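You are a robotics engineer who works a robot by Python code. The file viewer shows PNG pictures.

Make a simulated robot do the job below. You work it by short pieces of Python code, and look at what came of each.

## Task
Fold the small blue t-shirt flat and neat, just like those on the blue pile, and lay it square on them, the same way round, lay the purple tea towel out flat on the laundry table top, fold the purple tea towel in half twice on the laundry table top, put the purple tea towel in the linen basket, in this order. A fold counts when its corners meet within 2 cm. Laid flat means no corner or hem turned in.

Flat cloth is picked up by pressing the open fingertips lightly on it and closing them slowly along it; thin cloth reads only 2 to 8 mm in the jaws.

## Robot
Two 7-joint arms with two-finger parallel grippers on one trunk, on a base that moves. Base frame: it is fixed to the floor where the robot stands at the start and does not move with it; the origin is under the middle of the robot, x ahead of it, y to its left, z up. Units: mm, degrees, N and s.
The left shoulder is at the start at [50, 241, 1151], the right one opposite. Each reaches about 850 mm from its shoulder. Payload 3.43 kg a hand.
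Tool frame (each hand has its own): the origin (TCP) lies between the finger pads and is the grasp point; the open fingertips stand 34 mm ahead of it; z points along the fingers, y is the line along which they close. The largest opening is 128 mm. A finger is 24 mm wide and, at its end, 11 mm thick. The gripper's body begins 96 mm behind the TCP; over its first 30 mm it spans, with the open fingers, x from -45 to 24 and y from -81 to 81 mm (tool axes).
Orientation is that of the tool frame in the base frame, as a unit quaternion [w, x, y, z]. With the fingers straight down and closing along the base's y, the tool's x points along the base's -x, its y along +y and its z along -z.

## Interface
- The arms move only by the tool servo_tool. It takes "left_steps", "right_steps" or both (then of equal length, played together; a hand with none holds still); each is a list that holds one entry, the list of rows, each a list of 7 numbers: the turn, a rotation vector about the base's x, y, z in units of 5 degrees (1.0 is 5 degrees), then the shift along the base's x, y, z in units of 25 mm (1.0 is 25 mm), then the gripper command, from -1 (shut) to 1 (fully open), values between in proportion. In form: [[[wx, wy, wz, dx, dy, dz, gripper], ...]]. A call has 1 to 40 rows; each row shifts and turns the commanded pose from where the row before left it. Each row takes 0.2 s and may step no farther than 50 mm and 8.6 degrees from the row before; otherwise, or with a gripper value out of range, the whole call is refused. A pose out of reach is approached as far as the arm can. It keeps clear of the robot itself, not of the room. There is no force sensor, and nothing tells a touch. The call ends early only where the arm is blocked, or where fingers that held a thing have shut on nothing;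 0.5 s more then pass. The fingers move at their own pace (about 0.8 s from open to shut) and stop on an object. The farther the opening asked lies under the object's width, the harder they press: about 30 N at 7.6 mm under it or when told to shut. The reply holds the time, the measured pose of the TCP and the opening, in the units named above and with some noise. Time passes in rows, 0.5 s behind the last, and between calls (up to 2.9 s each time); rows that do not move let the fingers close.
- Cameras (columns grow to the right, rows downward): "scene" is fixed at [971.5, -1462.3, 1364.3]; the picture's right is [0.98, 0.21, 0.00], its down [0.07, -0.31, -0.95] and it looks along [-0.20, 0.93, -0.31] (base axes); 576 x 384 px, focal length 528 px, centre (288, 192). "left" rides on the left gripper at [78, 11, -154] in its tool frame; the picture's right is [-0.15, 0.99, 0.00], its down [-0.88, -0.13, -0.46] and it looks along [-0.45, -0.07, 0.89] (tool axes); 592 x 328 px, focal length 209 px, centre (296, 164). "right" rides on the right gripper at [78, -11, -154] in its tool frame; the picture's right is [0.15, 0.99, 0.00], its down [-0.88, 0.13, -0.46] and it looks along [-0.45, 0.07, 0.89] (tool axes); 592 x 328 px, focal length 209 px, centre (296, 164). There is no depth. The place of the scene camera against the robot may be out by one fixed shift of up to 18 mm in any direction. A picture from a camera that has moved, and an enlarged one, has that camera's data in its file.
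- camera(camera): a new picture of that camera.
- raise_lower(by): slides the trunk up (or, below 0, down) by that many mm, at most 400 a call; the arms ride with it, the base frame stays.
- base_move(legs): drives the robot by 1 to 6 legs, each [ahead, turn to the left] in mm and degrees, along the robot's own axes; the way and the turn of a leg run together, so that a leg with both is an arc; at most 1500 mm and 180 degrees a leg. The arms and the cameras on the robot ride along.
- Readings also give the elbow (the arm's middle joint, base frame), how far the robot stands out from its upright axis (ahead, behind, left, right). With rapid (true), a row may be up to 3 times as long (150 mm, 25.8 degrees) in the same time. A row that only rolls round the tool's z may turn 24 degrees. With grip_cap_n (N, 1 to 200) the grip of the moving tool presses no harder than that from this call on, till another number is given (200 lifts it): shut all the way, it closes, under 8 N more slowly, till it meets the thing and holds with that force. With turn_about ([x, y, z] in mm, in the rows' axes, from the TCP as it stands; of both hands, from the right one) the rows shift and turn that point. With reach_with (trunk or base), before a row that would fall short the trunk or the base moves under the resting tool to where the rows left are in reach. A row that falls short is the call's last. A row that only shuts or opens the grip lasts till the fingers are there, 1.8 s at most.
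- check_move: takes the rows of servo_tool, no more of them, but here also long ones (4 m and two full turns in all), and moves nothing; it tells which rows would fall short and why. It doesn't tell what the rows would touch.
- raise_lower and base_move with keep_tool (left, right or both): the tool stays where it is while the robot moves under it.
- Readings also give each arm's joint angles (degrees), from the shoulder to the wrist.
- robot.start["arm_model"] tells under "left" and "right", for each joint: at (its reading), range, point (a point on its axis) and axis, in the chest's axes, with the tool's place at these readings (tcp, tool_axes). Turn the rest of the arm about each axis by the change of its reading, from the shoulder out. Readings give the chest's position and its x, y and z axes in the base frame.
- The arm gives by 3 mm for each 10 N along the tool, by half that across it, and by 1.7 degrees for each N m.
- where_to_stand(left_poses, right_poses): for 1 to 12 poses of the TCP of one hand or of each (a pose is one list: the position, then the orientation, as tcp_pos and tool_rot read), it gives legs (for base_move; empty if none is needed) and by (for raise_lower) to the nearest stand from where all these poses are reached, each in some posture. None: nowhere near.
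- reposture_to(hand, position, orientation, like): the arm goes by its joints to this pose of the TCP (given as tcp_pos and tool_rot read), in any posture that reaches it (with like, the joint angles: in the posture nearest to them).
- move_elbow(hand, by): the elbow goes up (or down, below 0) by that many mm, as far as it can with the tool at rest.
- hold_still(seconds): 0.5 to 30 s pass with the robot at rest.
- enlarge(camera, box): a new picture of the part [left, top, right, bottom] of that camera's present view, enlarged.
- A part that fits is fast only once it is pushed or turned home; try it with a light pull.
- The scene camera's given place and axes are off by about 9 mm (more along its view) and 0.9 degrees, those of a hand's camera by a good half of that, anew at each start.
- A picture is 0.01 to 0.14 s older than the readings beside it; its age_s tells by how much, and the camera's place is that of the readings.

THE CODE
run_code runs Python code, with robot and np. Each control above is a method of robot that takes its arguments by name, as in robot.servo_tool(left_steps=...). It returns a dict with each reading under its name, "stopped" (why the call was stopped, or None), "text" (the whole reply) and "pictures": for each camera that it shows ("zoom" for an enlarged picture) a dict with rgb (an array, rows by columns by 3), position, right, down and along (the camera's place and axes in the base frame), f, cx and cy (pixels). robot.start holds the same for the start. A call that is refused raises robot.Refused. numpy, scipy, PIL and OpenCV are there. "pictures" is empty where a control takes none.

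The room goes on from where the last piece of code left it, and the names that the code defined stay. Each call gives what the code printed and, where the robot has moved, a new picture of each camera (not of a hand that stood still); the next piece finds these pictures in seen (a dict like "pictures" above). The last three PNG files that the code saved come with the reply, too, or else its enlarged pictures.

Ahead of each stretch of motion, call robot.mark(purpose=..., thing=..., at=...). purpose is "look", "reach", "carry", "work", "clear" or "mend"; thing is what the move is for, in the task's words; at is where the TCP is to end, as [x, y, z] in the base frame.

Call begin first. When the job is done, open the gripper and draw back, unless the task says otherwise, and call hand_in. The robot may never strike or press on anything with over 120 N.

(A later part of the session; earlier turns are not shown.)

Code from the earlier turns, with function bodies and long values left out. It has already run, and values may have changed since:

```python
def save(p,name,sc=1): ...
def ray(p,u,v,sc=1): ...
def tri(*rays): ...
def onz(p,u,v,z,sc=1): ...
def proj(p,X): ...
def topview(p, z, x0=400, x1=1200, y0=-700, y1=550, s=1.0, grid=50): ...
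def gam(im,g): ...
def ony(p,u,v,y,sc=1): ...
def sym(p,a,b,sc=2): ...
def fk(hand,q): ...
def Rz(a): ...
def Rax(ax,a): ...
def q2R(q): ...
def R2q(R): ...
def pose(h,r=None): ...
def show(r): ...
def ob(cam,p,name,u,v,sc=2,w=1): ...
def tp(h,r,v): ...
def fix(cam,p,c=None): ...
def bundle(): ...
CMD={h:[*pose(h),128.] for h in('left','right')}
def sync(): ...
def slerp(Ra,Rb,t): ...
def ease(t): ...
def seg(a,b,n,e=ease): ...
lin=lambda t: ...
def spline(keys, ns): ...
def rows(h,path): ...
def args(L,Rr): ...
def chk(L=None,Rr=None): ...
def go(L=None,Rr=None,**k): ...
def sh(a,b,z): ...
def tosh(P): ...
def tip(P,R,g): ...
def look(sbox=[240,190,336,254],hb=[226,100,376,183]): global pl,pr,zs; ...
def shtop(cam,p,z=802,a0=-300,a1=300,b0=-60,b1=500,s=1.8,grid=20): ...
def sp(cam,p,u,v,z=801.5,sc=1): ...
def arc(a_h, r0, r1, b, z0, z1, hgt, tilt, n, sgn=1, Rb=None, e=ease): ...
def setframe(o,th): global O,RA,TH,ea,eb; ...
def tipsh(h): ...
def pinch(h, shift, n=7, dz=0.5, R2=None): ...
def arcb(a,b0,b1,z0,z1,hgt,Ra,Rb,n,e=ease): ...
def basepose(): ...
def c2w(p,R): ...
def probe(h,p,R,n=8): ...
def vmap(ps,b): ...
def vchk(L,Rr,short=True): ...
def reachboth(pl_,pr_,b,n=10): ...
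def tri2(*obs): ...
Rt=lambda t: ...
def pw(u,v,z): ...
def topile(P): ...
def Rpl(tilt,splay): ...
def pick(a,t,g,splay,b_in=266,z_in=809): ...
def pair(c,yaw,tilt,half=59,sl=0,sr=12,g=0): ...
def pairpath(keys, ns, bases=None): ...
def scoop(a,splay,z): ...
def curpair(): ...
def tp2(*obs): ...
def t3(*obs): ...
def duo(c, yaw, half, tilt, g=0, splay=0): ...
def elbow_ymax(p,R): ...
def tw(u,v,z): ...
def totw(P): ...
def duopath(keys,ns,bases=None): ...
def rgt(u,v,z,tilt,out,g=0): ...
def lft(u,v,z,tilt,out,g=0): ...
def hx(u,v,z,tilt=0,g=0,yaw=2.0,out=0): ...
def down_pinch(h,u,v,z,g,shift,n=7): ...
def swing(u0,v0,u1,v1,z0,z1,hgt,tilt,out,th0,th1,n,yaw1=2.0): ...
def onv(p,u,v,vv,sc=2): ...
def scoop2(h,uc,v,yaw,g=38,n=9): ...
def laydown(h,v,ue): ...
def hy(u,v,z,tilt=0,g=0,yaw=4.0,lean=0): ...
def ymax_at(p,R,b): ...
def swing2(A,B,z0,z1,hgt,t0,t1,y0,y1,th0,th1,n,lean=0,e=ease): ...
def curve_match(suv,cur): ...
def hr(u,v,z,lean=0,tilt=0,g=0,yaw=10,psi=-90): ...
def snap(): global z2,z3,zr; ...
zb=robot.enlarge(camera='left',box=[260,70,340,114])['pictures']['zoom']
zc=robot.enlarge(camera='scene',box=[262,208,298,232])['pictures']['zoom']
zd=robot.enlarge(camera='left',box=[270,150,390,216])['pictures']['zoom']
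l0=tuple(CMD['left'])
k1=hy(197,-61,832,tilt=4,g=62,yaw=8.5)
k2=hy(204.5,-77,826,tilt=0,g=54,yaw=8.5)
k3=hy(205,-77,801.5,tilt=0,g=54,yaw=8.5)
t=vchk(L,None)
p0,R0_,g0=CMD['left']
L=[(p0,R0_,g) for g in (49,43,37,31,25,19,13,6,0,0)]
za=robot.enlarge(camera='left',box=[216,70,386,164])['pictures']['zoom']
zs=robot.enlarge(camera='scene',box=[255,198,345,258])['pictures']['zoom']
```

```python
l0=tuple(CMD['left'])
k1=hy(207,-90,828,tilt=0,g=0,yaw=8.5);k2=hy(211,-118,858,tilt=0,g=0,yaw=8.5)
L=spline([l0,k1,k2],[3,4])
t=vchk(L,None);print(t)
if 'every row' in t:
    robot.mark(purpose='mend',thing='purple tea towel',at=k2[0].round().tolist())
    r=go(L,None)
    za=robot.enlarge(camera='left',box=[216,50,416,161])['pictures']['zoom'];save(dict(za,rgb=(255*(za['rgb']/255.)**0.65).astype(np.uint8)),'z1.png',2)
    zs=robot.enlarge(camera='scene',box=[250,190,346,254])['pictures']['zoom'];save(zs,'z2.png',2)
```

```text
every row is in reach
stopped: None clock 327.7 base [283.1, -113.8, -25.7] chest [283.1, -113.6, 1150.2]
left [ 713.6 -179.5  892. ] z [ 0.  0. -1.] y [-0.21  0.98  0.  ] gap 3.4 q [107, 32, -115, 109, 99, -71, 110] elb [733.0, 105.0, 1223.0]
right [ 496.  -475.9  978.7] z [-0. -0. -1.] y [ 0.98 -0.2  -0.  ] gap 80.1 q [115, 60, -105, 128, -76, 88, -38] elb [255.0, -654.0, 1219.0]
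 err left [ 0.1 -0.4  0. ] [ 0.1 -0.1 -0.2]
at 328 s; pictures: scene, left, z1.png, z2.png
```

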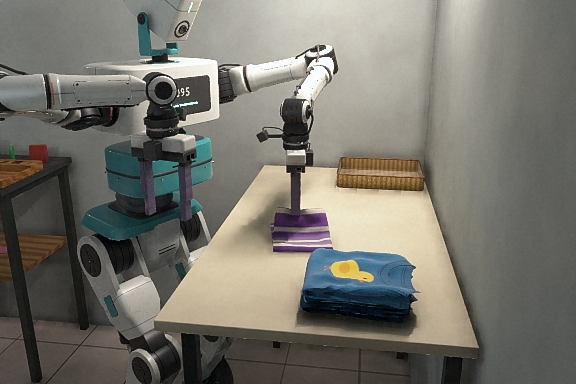

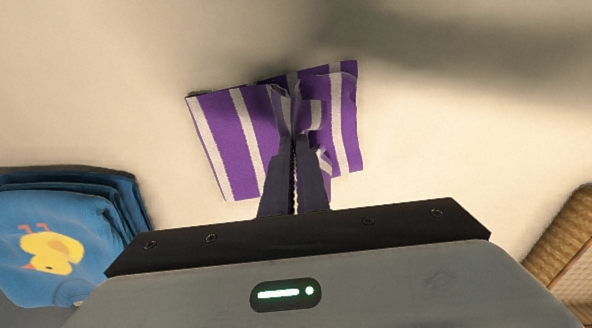

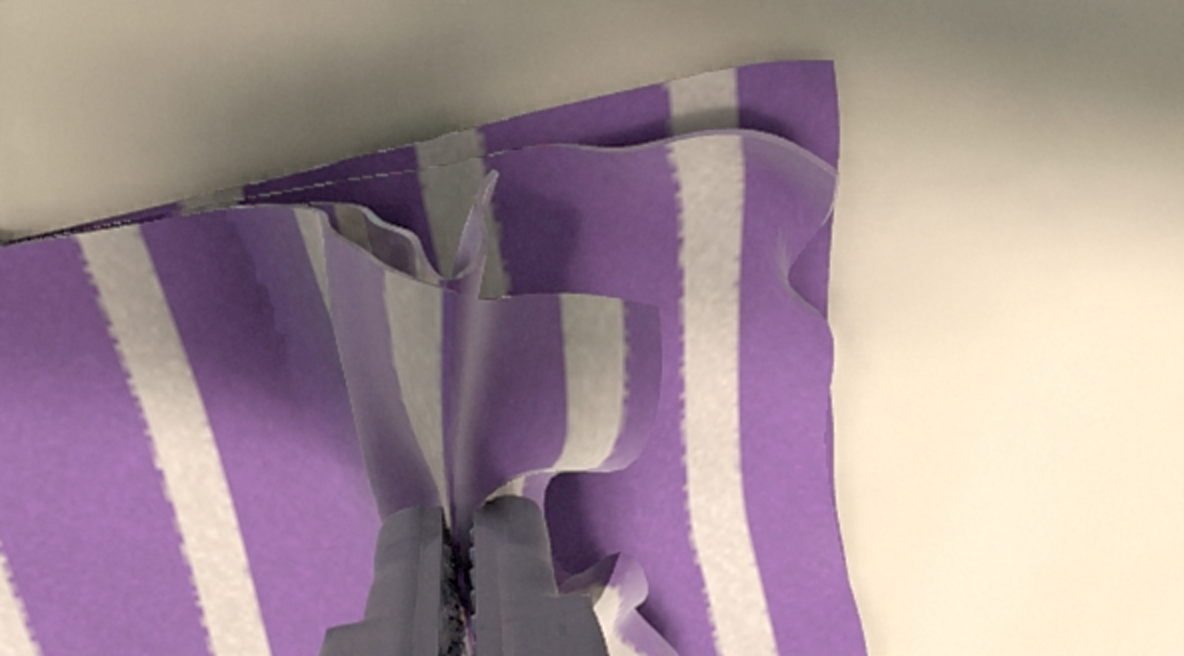

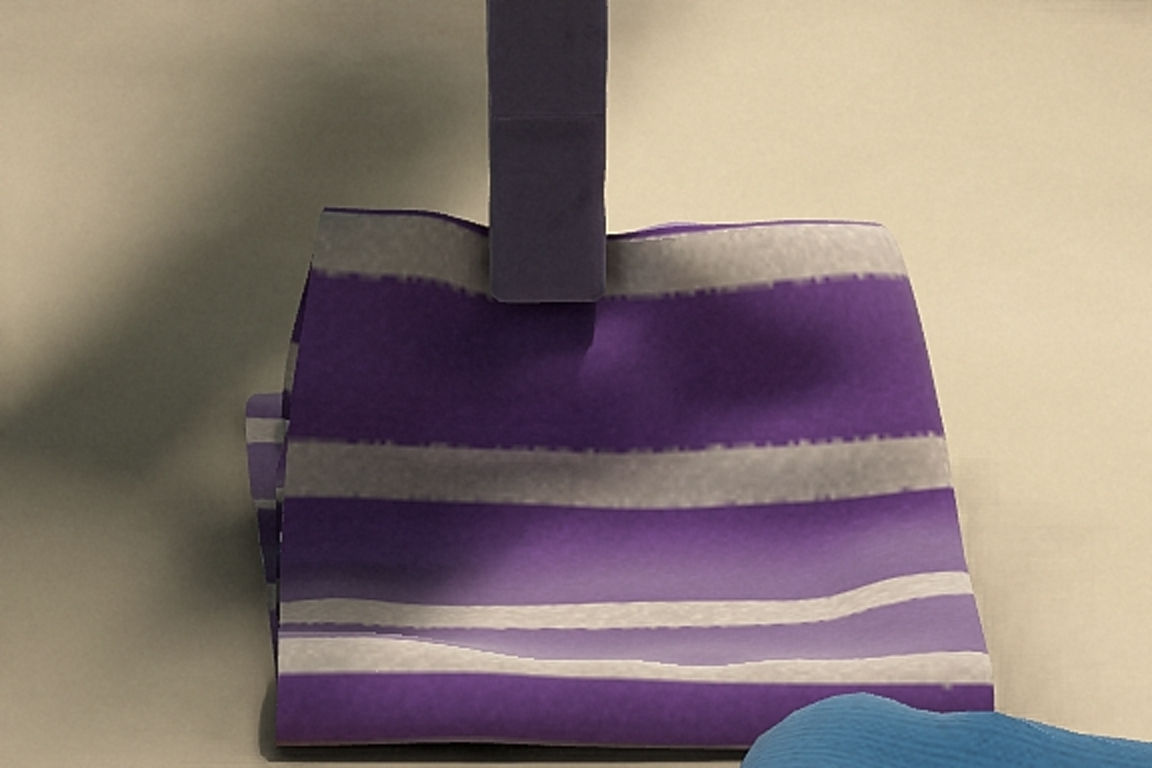

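```python
zb=robot.enlarge(camera='left',box=[262,54,382,150])['pictures']['zoom'];save(dict(zb,rgb=(255*(zb['rgb']/255.)**0.6).astype(np.uint8)),'z1.png',2)
zd=robot.enlarge(camera='left',box=[280,130,380,190])['pictures']['zoom'];save(dict(zd,rgb=(255*(zd['rgb']/255.)**0.8).astype(np.uint8)),'z2.png',2)
lc=robot.camera(camera='left')['pictures']['left'];save(lc,'z3.png',2)
pl=fix('left',za)
print(totw(pl['position']))
for nm,u,v,zs_ in [('L1 corner',833,60,(800,)),('L2 corner',838,175,(802,810,818)),('L2 wave',790,272,(802,810,818)),('L2 hem',830,400,(802,)),('L3 corner',495,172,(820,830,840,850)),('L4 corner',660,308,(850,860,870,880))]:
    print(nm,[totw(onz(pl,u,v,z,2)).tolist() for z in zs_])
pl=fix('left',lc)
for u,v in [(370,196),(452,402),(726,340)]: print(u,v,[totw(onz(pl,u,v,z,2)).tolist() for z in (801,811,820)])
print(t3(('left',lc,370,196),('scene',zs,277,675)), totw(t3(('left',lc,370,196),('scene',zs,277,675))[0]))
```

```text
[ 130.8 -119.8 1053.5]
L1 corner [[132.6, -51.1, 800.0]]
L2 corner [[152.1, -47.8, 802.0], [151.4, -50.2, 810.0], [150.7, -52.4, 818.0]]
L2 wave [[169.9, -54.8, 802.0], [168.7, -56.8, 810.0], [167.4, -58.9, 818.0]]
L2 hem [[195.2, -43.3, 802.0]]
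L3 corner [[150.6, -113.6, 820.0], [149.8, -113.8, 830.0], [148.9, -114.1, 840.0], [148.0, -114.4, 850.0]]
L4 corner [[168.2, -87.4, 850.0], [166.3, -89.0, 860.0], [164.5, -90.6, 870.0], [162.7, -92.2, 880.0]]
370 196 [[174.0, -246.0, 801.0], [172.3, -241.0, 811.0], [170.8, -236.5, 820.0]]
452 402 [[321.7, -219.4, 801.0], [314.2, -215.4, 811.0], [307.4, -211.9, 820.0]]
726 340 [[268.3, -23.4, 801.0], [262.8, -27.2, 811.0], [257.9, -30.6, 820.0]]
(array([ 682. , -302.5,  814.8]), [0.0, 0.0]) [ 171.6 -239.1  814.8]
at 328 s; pictures: z1.png, z2.png, z3.png
```

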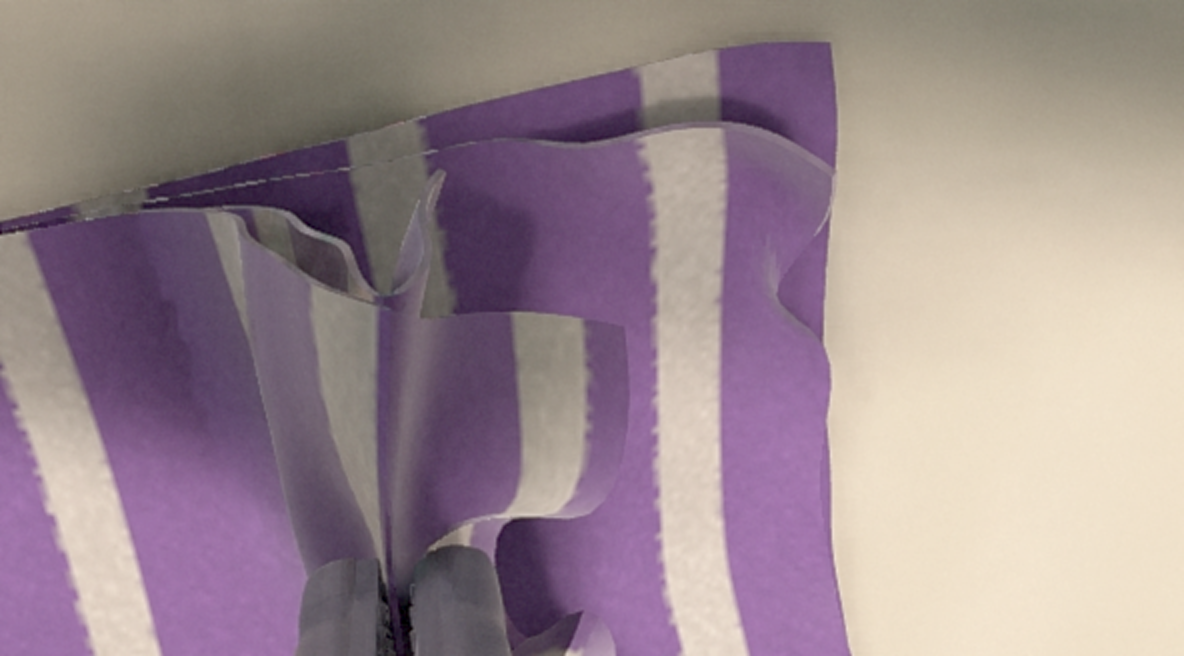

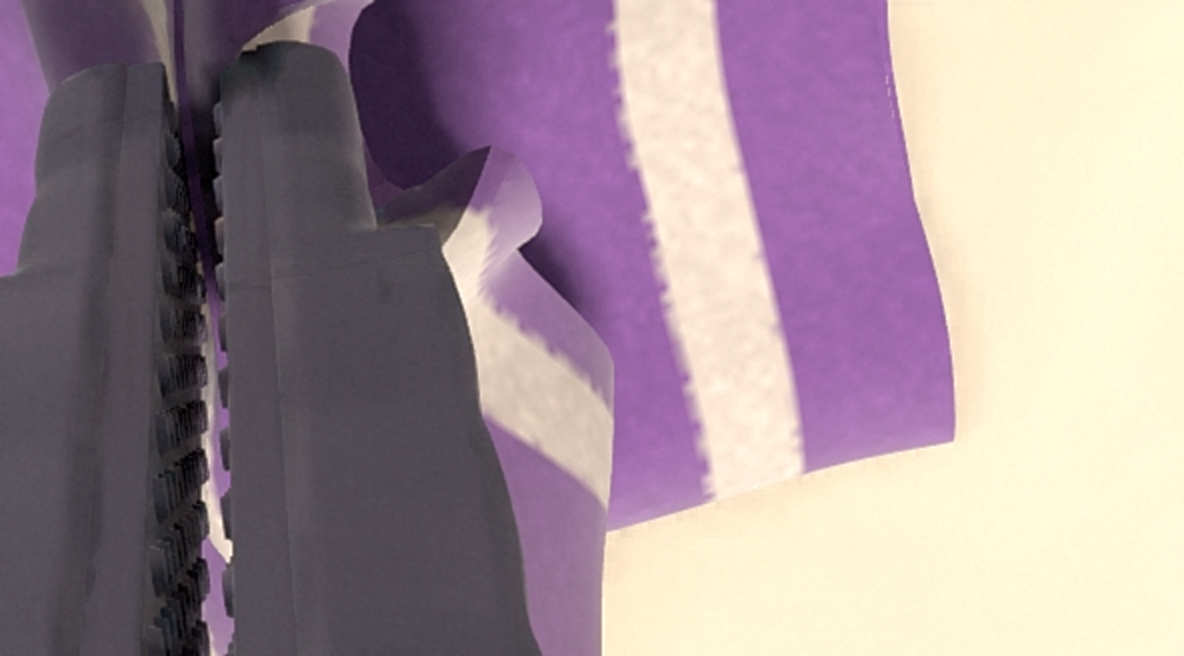

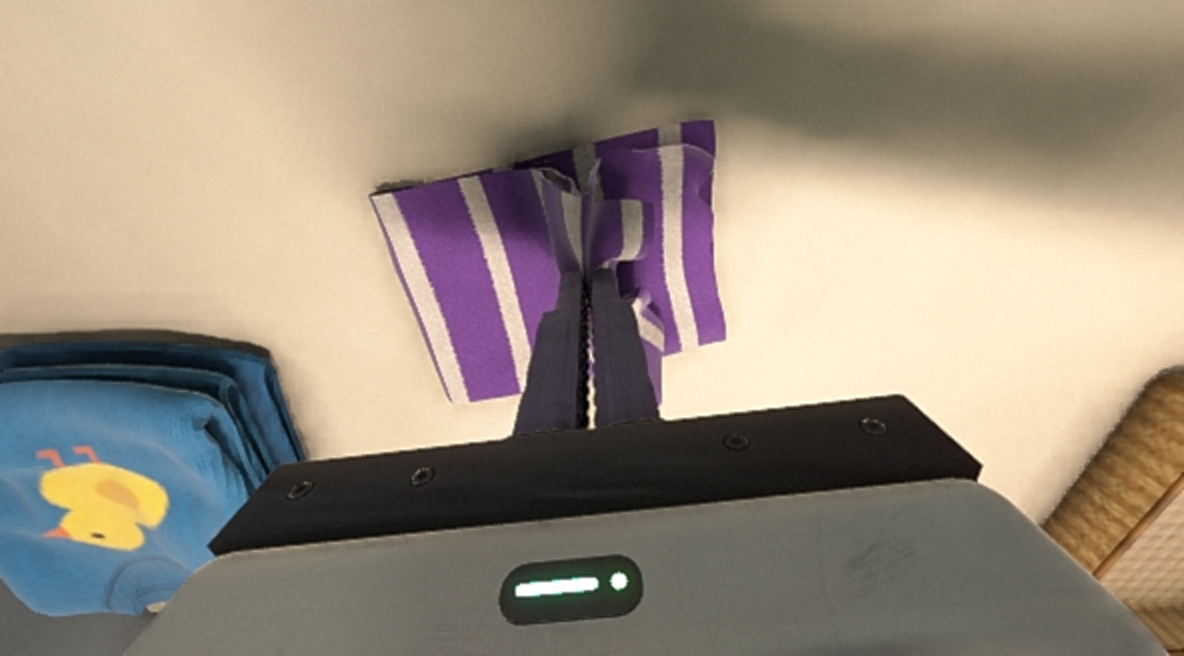

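```python
l0=tuple(CMD['left'])
k1=hy(216.5,-155,903,tilt=0,g=0,yaw=8.5);k2=hy(222,-197,929,tilt=0,g=0,yaw=8.5)
L=spline([l0,k1,k2],[4,4])
t=vchk(L,None);print(t)
if 'every row' in t:
    robot.mark(purpose='mend',thing='purple tea towel',at=k2[0].round().tolist())
    r=go(L,None)
    za=robot.enlarge(camera='left',box=[216,50,416,161])['pictures']['zoom'];save(dict(za,rgb=(255*(za['rgb']/255.)**0.65).astype(np.uint8)),'z1.png',2)
    zs=robot.enlarge(camera='scene',box=[244,186,352,258])['pictures']['zoom'];save(zs,'z2.png',2)
```

```text
every row is in reach
stopped: None clock 330.0 base [283.0, -113.8, -25.7] chest [283.1, -113.4, 1150.4]
left [ 729.  -256.9  963.4] z [ 0.  0. -1.] y [-0.21  0.98 -0.  ] gap 3.4 q [110, 20, -108, 92, 109, -79, 105] elb [724.0, 39.0, 1248.0]
right [ 496.  -475.8  978.7] z [-0. -0. -1.] y [ 0.98 -0.2  -0.  ] gap 80.1 q [115, 60, -105, 128, -76, 88, -38] elb [255.0, -654.0, 1219.0]
 err left [-0.6  0.4  0.4] [ 0.  -0.1 -0.2]
at 330 s; pictures: scene, left, z1.png, z2.png
```

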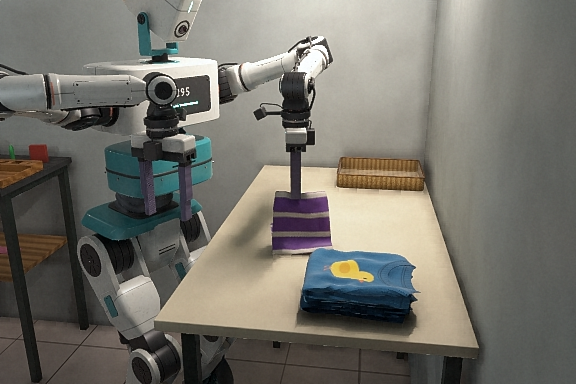

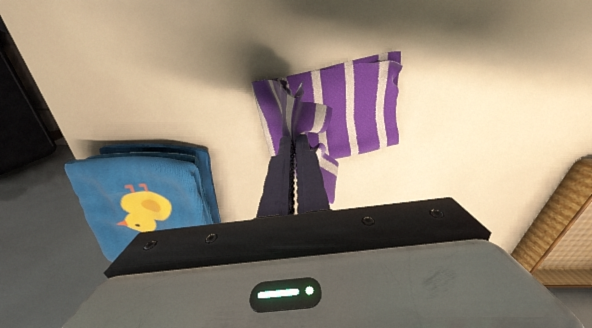

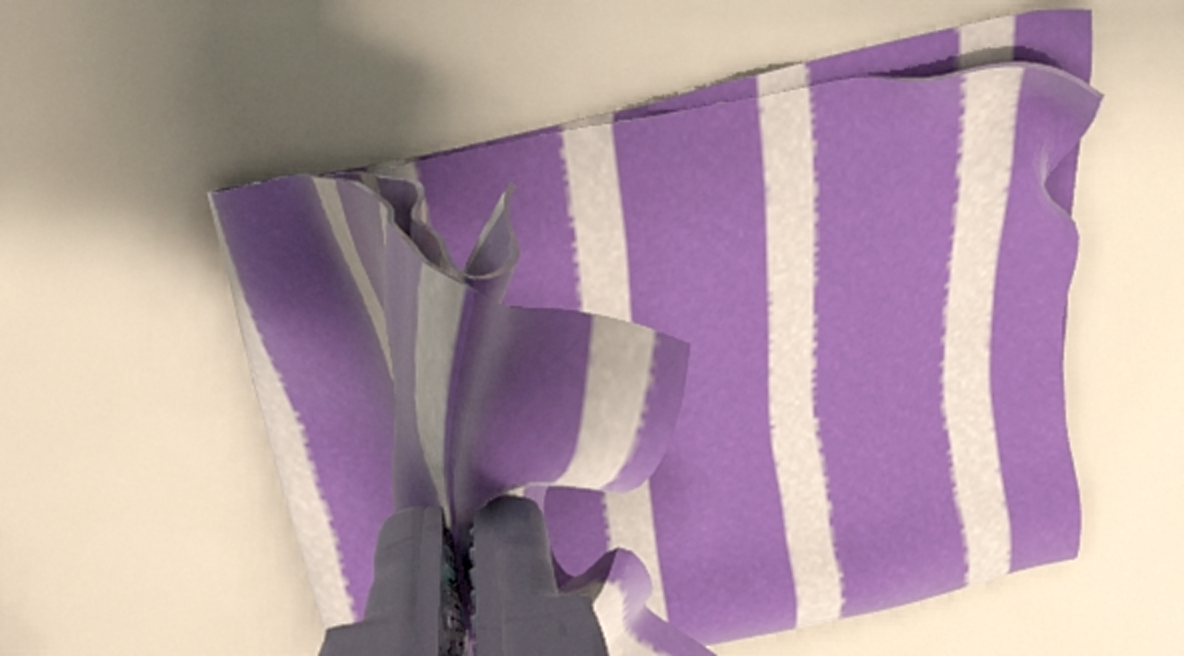

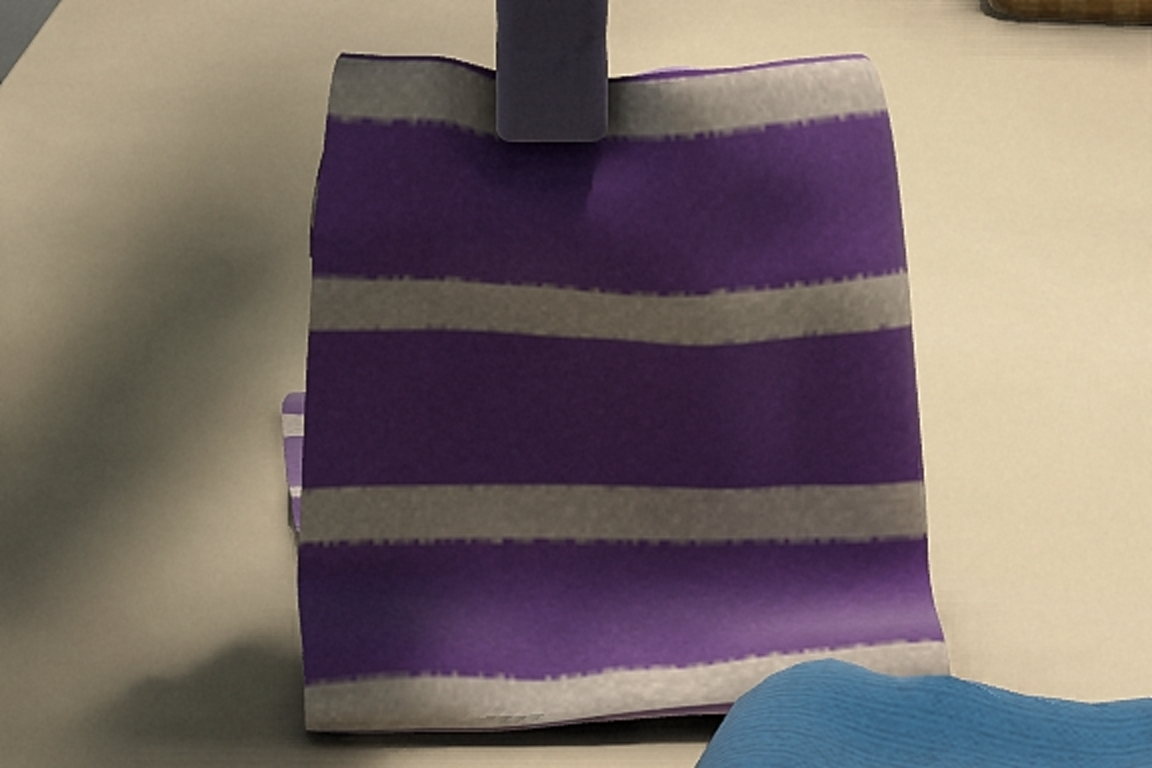

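```python
for nm,a,b in [('L1 corner',(831,42),(1091,10)),('L2 corner',(836,172),(1103,96)),('L2 wave',(778,295),(1045,190)),('L2 stripe out',(727,125),(1023,66)),('L2 stripe in',(640,138),(962,72)),('L2 hem after wave',(828,350),(1076,225))]:
    P,e=t3(('left',zb,*a),('left',za,*b));print(nm,totw(P),e)
pl=fix('left',za)
print('tube corner',[totw(onz(pl,1078,557,z,2)).tolist() for z in (801,805,810)])
print('fold open side',[totw(onz(pl,208,194,z,2)).tolist() for z in (801,805,810)])
ze=robot.enlarge(camera='left',box=[365,42,425,92])['pictures']['zoom'];save(dict(ze,rgb=(255*(ze['rgb']/255.)**0.8).astype(np.uint8)),'z1.png',2)
r0=tuple(CMD['right'])
for lean,tilt in [(0,0),(15,0),(25,0),(25,-15),(35,-15)]:
    Rr=spline([r0,hr(0,-240,900,g=30,yaw=0,lean=lean/2),hr(90,-110,850,g=0,lean=lean,tilt=tilt),hr(165,-70,815,lean=lean,tilt=tilt),hr(145,-45,803,lean=lean,tilt=tilt)],[5,5,4,3])
    print(lean,tilt,vchk(None,Rr))
```

```text
L1 corner [132.5 -50.2 797.1] [0.0, 0.0]
L2 corner [150.4 -52.1 816.8] [0.1, 0.1]
L2 wave [171.2 -55.3 803.7] [0.3, 0.3]
L2 stripe out [144.4 -67.7 806.9] [0.1, 0.1]
L2 stripe in [146.2 -81.3 806.4] [0.4, 0.4]
L2 hem after wave [179.6 -46.  804.7] [0.2, 0.2]
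tube corner [[268.4, -23.3, 801.0], [266.8, -25.4, 805.0], [264.8, -28.0, 810.0]]
fold open side [[174.5, -259.9, 801.0], [174.1, -259.2, 805.0], [173.6, -258.2, 810.0]]
0 0 every row is in reach
15 0 every row is in reach
25 0 every row is in reach
25 -15 every row is in reach
35 -15 right hand : row 4, 5, 6 (row 4: joint 4 at its end (1 is at the shoulder); short by 11.0 mm and 2.0 degrees; another posture of the arm reaches the last pose)
at 330 s; pictures: scene, z1.png
```

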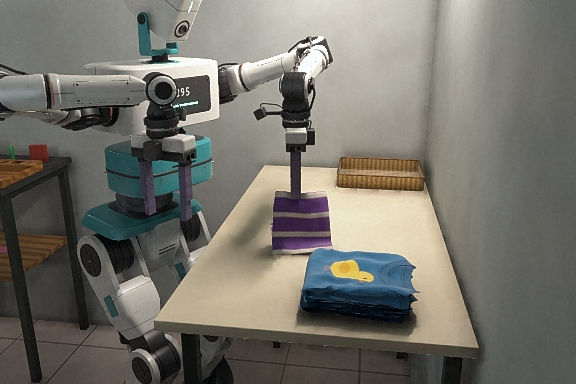

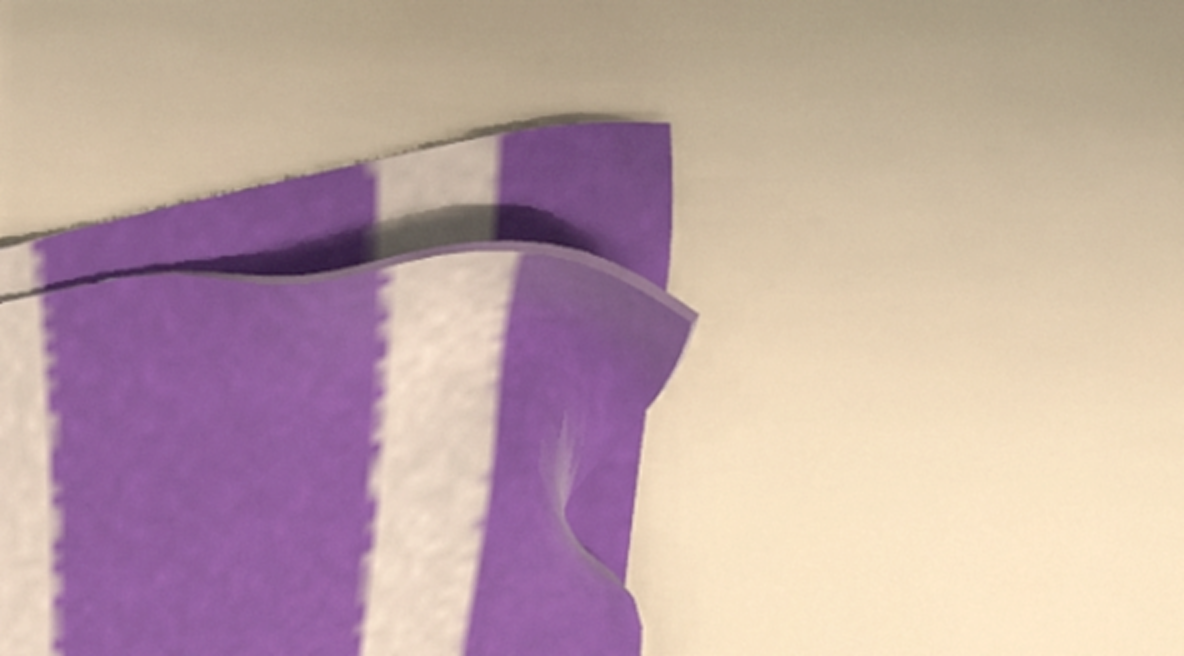

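```python
r0=tuple(CMD['right'])
for lean,tilt in [(-20,0),(-10,0),(0,0),(0,-10),(0,-20),(8,0)]:
    Rr=spline([r0,hr(0,-240,900,g=30,yaw=0,lean=10),hr(90,-100,850,g=0,lean=lean,tilt=tilt),hr(156,-61,830,lean=lean,tilt=tilt),hr(148,-56,801,lean=lean,tilt=tilt)],[5,5,4,3])
    print(lean,tilt,vchk(None,Rr))
```

```text
-20 0 right hand : row 10, 11, 12, 13, 14, 15, 16, 17 (row 10: the arm would meet the other arm; short by 29.0 mm and 6.0 degrees; no clear posture reaches the last pose from here; it does with the tool turned by [7.0, -29.0, 0.0] degrees about the base axes)
-10 0 right hand : row 13, 14, 15 (row 13: the arm would meet the robot's body; short by 7.0 mm and 0.0 degrees; no clear posture reaches the last pose from here; it does with the tool turned by [13.0, -8.0, -2.0] degrees about the base axes)
0 0 every row is in reach
0 -10 right hand : row 14 (row 14: the arm would meet the other arm; short by 4.0 mm and 0.0 degrees; another posture of the arm reaches the last pose)
0 -20 right hand : row 10, 11, 12, 13, 14 (row 10: the arm would meet the other arm; short by 9.0 mm and 2.0 degrees; the last pose is in reach with the trunk moved by 50.0 mm)
8 0 every row is in reach
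at 330 s; pictures: scene
```

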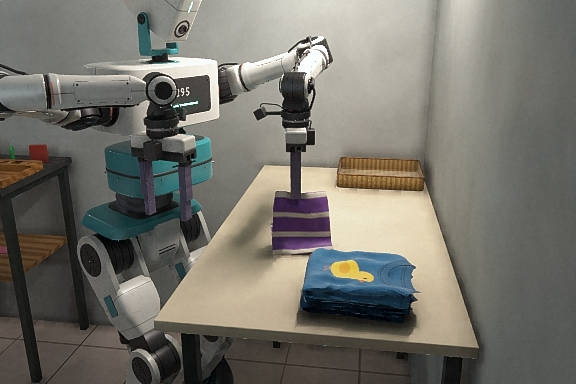

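```python
r0=tuple(CMD['right'])
print(r0[0],CMD['left'][0])
k=[r0,hr(0,-240,900,g=30,yaw=0,lean=10),hr(92,-98,852,g=0,lean=12,yaw=8),hr(156,-60,830,lean=10,yaw=8),hr(150.5,-56,802,lean=10,yaw=8)]
Rr=spline(k,[5,5,4,5]);Rr+= [Rr[-1]]*2
t=vchk(None,Rr);print(t)
if 'every row' in t:
    robot.mark(purpose='mend',thing='purple tea towel',at=k[-1][0].round().tolist())
    r=go(None,Rr)
    p,R=pose('right');print('tips',totw(p+34*R[:,2]))
    zr=robot.enlarge(camera='right',box=[246,100,366,167])['pictures']['zoom'];save(dict(zr,rgb=(255*(zr['rgb']/255.)**0.8).astype(np.uint8)),'z1.png',2)
    ze=robot.enlarge(camera='left',box=[345,36,445,100])['pictures']['zoom'];save(dict(ze,rgb=(255*(ze['rgb']/255.)**0.8).astype(np.uint8)),'z2.png',2)
```

```text
[ 496.16503284 -475.77955502  979.        ] [ 729.55013198 -257.26320437  963.        ]
every row is in reach
stopped: None clock 334.6 base [283.1, -113.8, -25.7] chest [282.8, -113.6, 1150.9]
left [ 729.  -257.1  963.5] z [ 0.  0. -1.] y [-0.21  0.98 -0.  ] gap 3.4 q [110, 20, -108, 92, 109, -79, 105] elb [724.0, 39.0, 1249.0]
right [ 644.4 -122.3  837.4] z [ 0.17  0.03 -0.98] y [0.96 0.2  0.18] gap 0.0 q [94, -12, -108, 93, -97, 68, -19] elb [530.0, -405.0, 1165.0]
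 err right [1.1 0.1 1.9] [-0.1 -0.2 -0.1]
tips [151.7 -56.1 803.9]
at 335 s; pictures: scene, right, z1.png, z2.png
```

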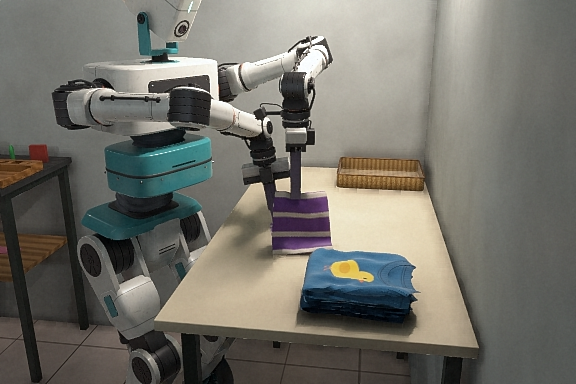

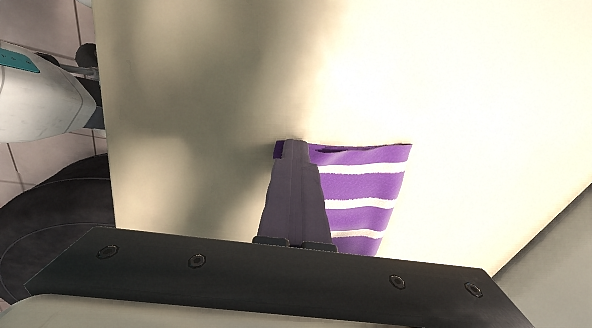

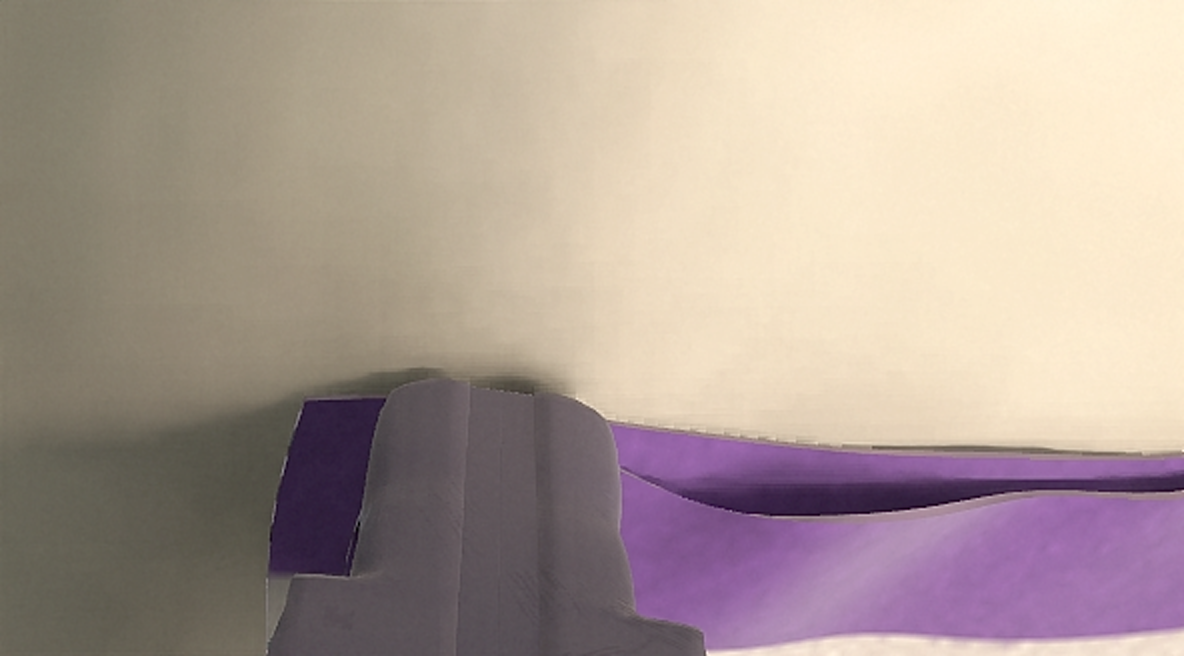

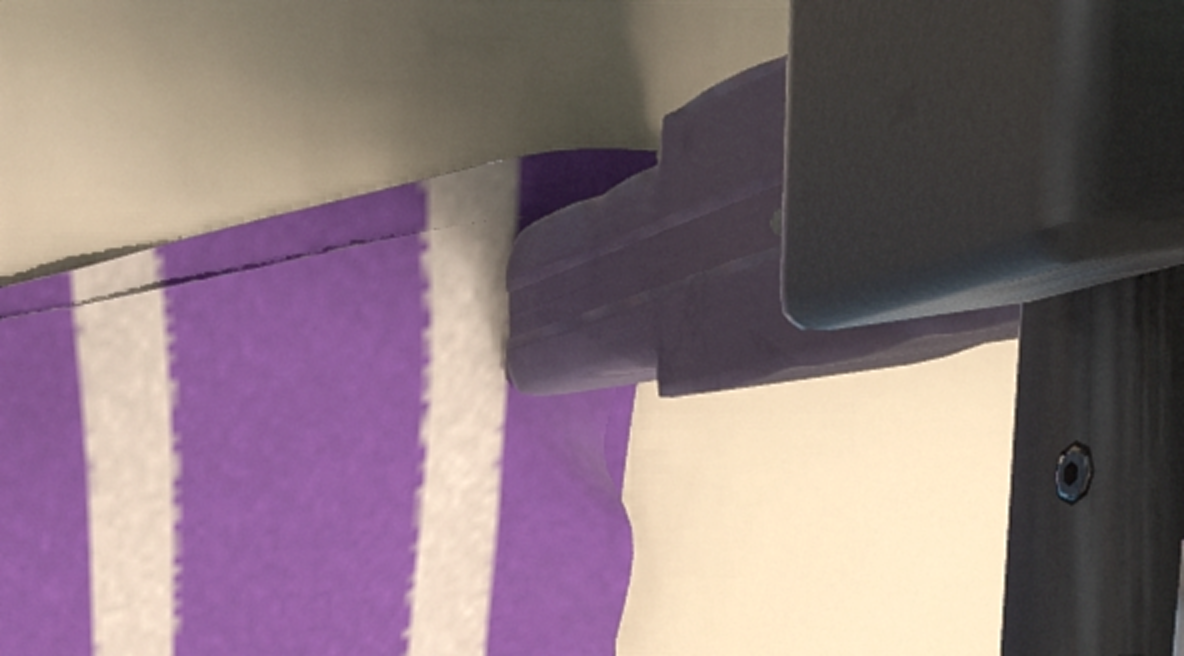

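```python
r0=tuple(CMD['right'])
k=[r0,hr(154,-56,814,lean=10,yaw=8),hr(170,-55,814,lean=6,yaw=8),hr(173,-51.5,801.3,lean=5,yaw=8)]
Rr=spline(k,[2,2,3]);Rr+=[Rr[-1]]*2
Rr+=spline([k[-1],hr(168,-52,818,lean=7,yaw=8),hr(112,-58,842,lean=12,yaw=8)],[2,4])
t=vchk(None,Rr);print(t)
if 'every row' in t:
    robot.mark(purpose='mend',thing='purple tea towel',at=k[-1][0].round().tolist())
    r=go(None,Rr)
    zr=robot.enlarge(camera='right',box=[286,100,406,167])['pictures']['zoom'];save(dict(zr,rgb=(255*(zr['rgb']/255.)**0.8).astype(np.uint8)),'z1.png',2)
    ze=robot.enlarge(camera='left',box=[345,36,445,100])['pictures']['zoom'];save(dict(ze,rgb=(255*(ze['rgb']/255.)**0.8).astype(np.uint8)),'z2.png',2)
```

```text
every row is in reach
stopped: None clock 338.1 base [283.0, -113.8, -25.7] chest [283.1, -113.5, 1149.5]
left [ 729.3 -257.   963.4] z [ 0.  0. -1.] y [-0.21  0.98 -0.  ] gap 3.4 q [110, 20, -108, 92, 109, -80, 105] elb [724.0, 40.0, 1248.0]
right [ 603.6 -126.7  875.1] z [ 0.21  0.04 -0.98] y [0.96 0.2  0.21] gap 0.0 q [97, -8, -102, 106, -100, 73, -10] elb [525.0, -426.0, 1180.0]
 err right [-0.3  0.4 -0.2] [-0.1 -0.1 -0. ]
at 338 s; pictures: scene, right, z1.png, z2.png
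```

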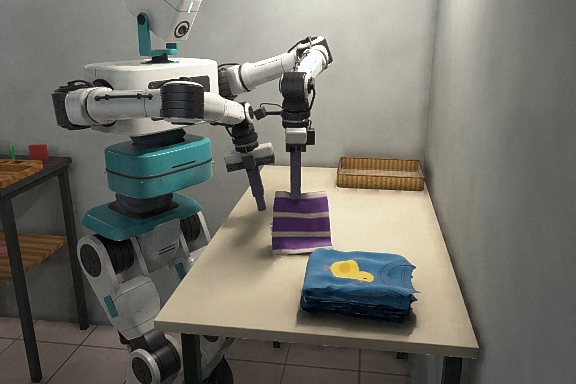

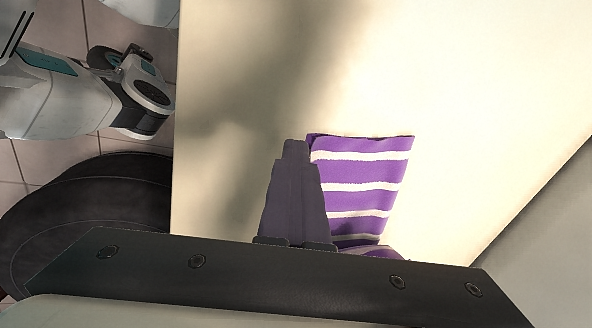

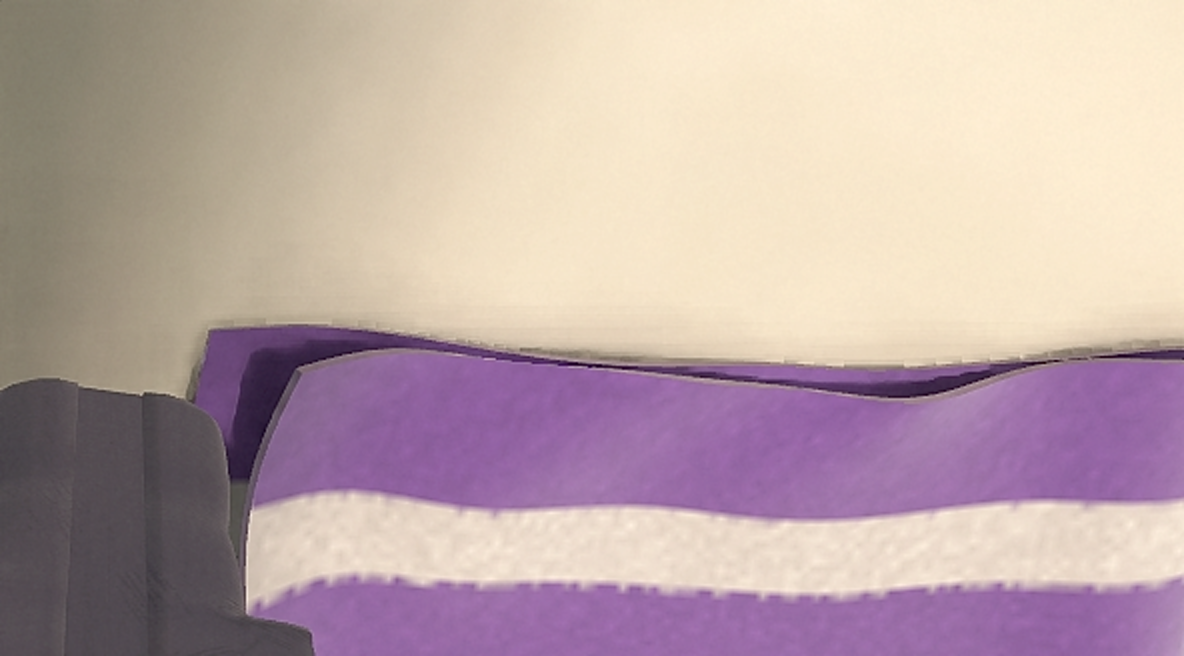

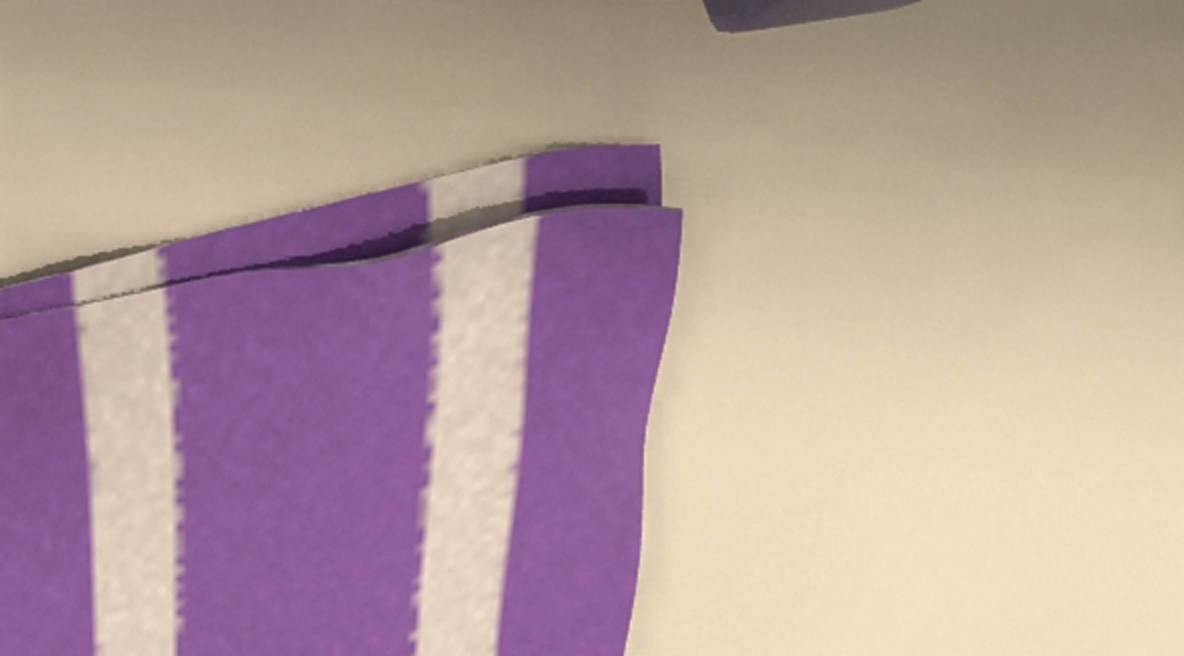

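```python
l0=tuple(CMD['left']);r0=tuple(CMD['right'])
k1=hy(214,-152,897,tilt=-20,g=0,yaw=8.5);k2=hy(208,-118,846,tilt=-40,g=0,yaw=8.5)
L=spline([l0,k1,k2],[4,5])
k3=hy(207,-110,812,tilt=-35,g=0,yaw=8.5);k4=hy(207,-110,802,tilt=0,g=0,yaw=8.5)
print(vchk(L+spline([k2,k3,k4],[4,5]),None))
for rr in [hr(90,-58,850,lean=14,yaw=8),hr(60,-70,860,lean=14,yaw=8),hr(30,-110,870,lean=10,yaw=8)]:
    Rr=seg(r0,rr,5)+[rr]*13
    print(vchk(L+spline([k2,k3,k4],[4,5]),Rr))
```

```text
every row is in reach
every row is in reach
every row is in reach
every row is in reach
at 338 s; pictures: scene
```

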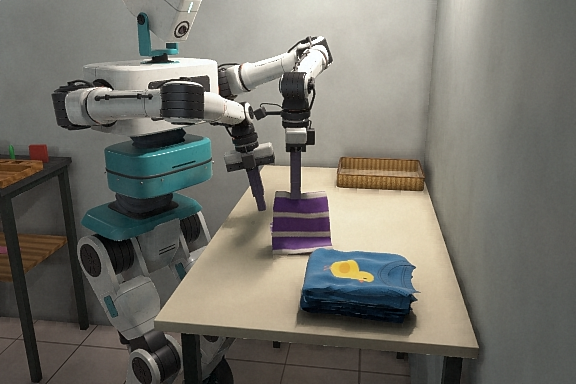

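```python
rr=hr(25,-90,875,lean=10,yaw=8,g=0)
Rr=seg(r0,rr,5)+[rr]*4
t=vchk(L,Rr);print(t)
if 'every row' in t:
    robot.mark(purpose='mend',thing='purple tea towel',at=k2[0].round().tolist())
    r=go(L,Rr)
    za=robot.enlarge(camera='left',box=[216,50,416,161])['pictures']['zoom'];save(dict(za,rgb=(255*(za['rgb']/255.)**0.65).astype(np.uint8)),'z1.png',2)
    zr=robot.enlarge(camera='right',box=[330,70,510,170])['pictures']['zoom'];save(dict(zr,rgb=(255*(zr['rgb']/255.)**0.8).astype(np.uint8)),'z2.png',2)
    zs=robot.enlarge(camera='scene',box=[250,194,346,258])['pictures']['zoom'];save(zs,'z3.png',2)
```

```text
right hand : row 4, 5 (row 4: the arm would meet the robot's body; short by 10.0 mm and 0.0 degrees; no clear posture reaches the last pose from here; it does with the base -100.0 mm ahead and 0.0 to the left; it does with the tool turned by [-3.0, 15.0, 0.0] degrees about the base axes)
at 338 s; pictures: scene
```

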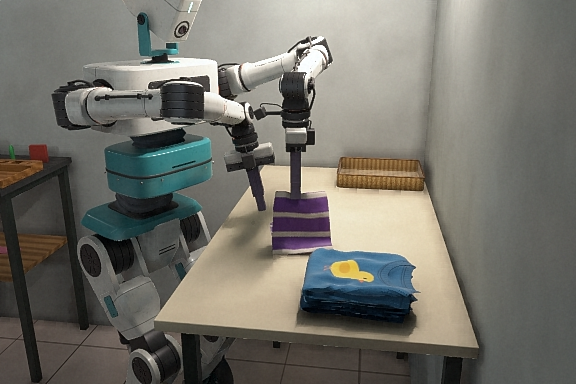

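```python
rr=hr(42,-112,862,lean=6,yaw=8,g=0)
Rr=seg(r0,rr,5)+[rr]*4
t=vchk(L+spline([k2,k3,k4],[4,5]),Rr+[rr]*9);print(t)
if 'every row' in t:
    robot.mark(purpose='mend',thing='purple tea towel',at=k2[0].round().tolist())
    r=go(L,Rr)
    za=robot.enlarge(camera='left',box=[216,50,416,161])['pictures']['zoom'];save(dict(za,rgb=(255*(za['rgb']/255.)**0.65).astype(np.uint8)),'z1.png',2)
    zr=robot.enlarge(camera='right',box=[330,50,510,150])['pictures']['zoom'];save(dict(zr,rgb=(255*(zr['rgb']/255.)**0.8).astype(np.uint8)),'z2.png',2)
    zs=robot.enlarge(camera='scene',box=[250,194,346,258])['pictures']['zoom'];save(zs,'z3.png',2)
```

```text
every row is in reach
stopped: None clock 340.3 base [283.1, -113.8, -25.7] chest [283.0, -113.4, 1150.0]
left [ 714.5 -200.7  873. ] z [-0.13  0.63 -0.77] y [-0.16  0.75  0.64] gap 3.2 q [96, -2, -121, 63, 115, -106, 96] elb [699.0, -76.0, 1171.0]
right [ 540.6 -184.3  895.6] z [ 0.1   0.02 -0.99] y [0.97 0.2  0.11] gap 0.0 q [99, 3, -100, 121, -93, 76, -9] elb [503.0, -483.1, 1195.0]
 err left [-0.6 -0.   1. ] [-0.1 -0.1 -0.1]
 err right [-0.4  0.5 -0.2] [ 0.  -0.   0.1]
at 340 s; pictures: scene, right, left, z1.png, z2.png, z3.png
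```

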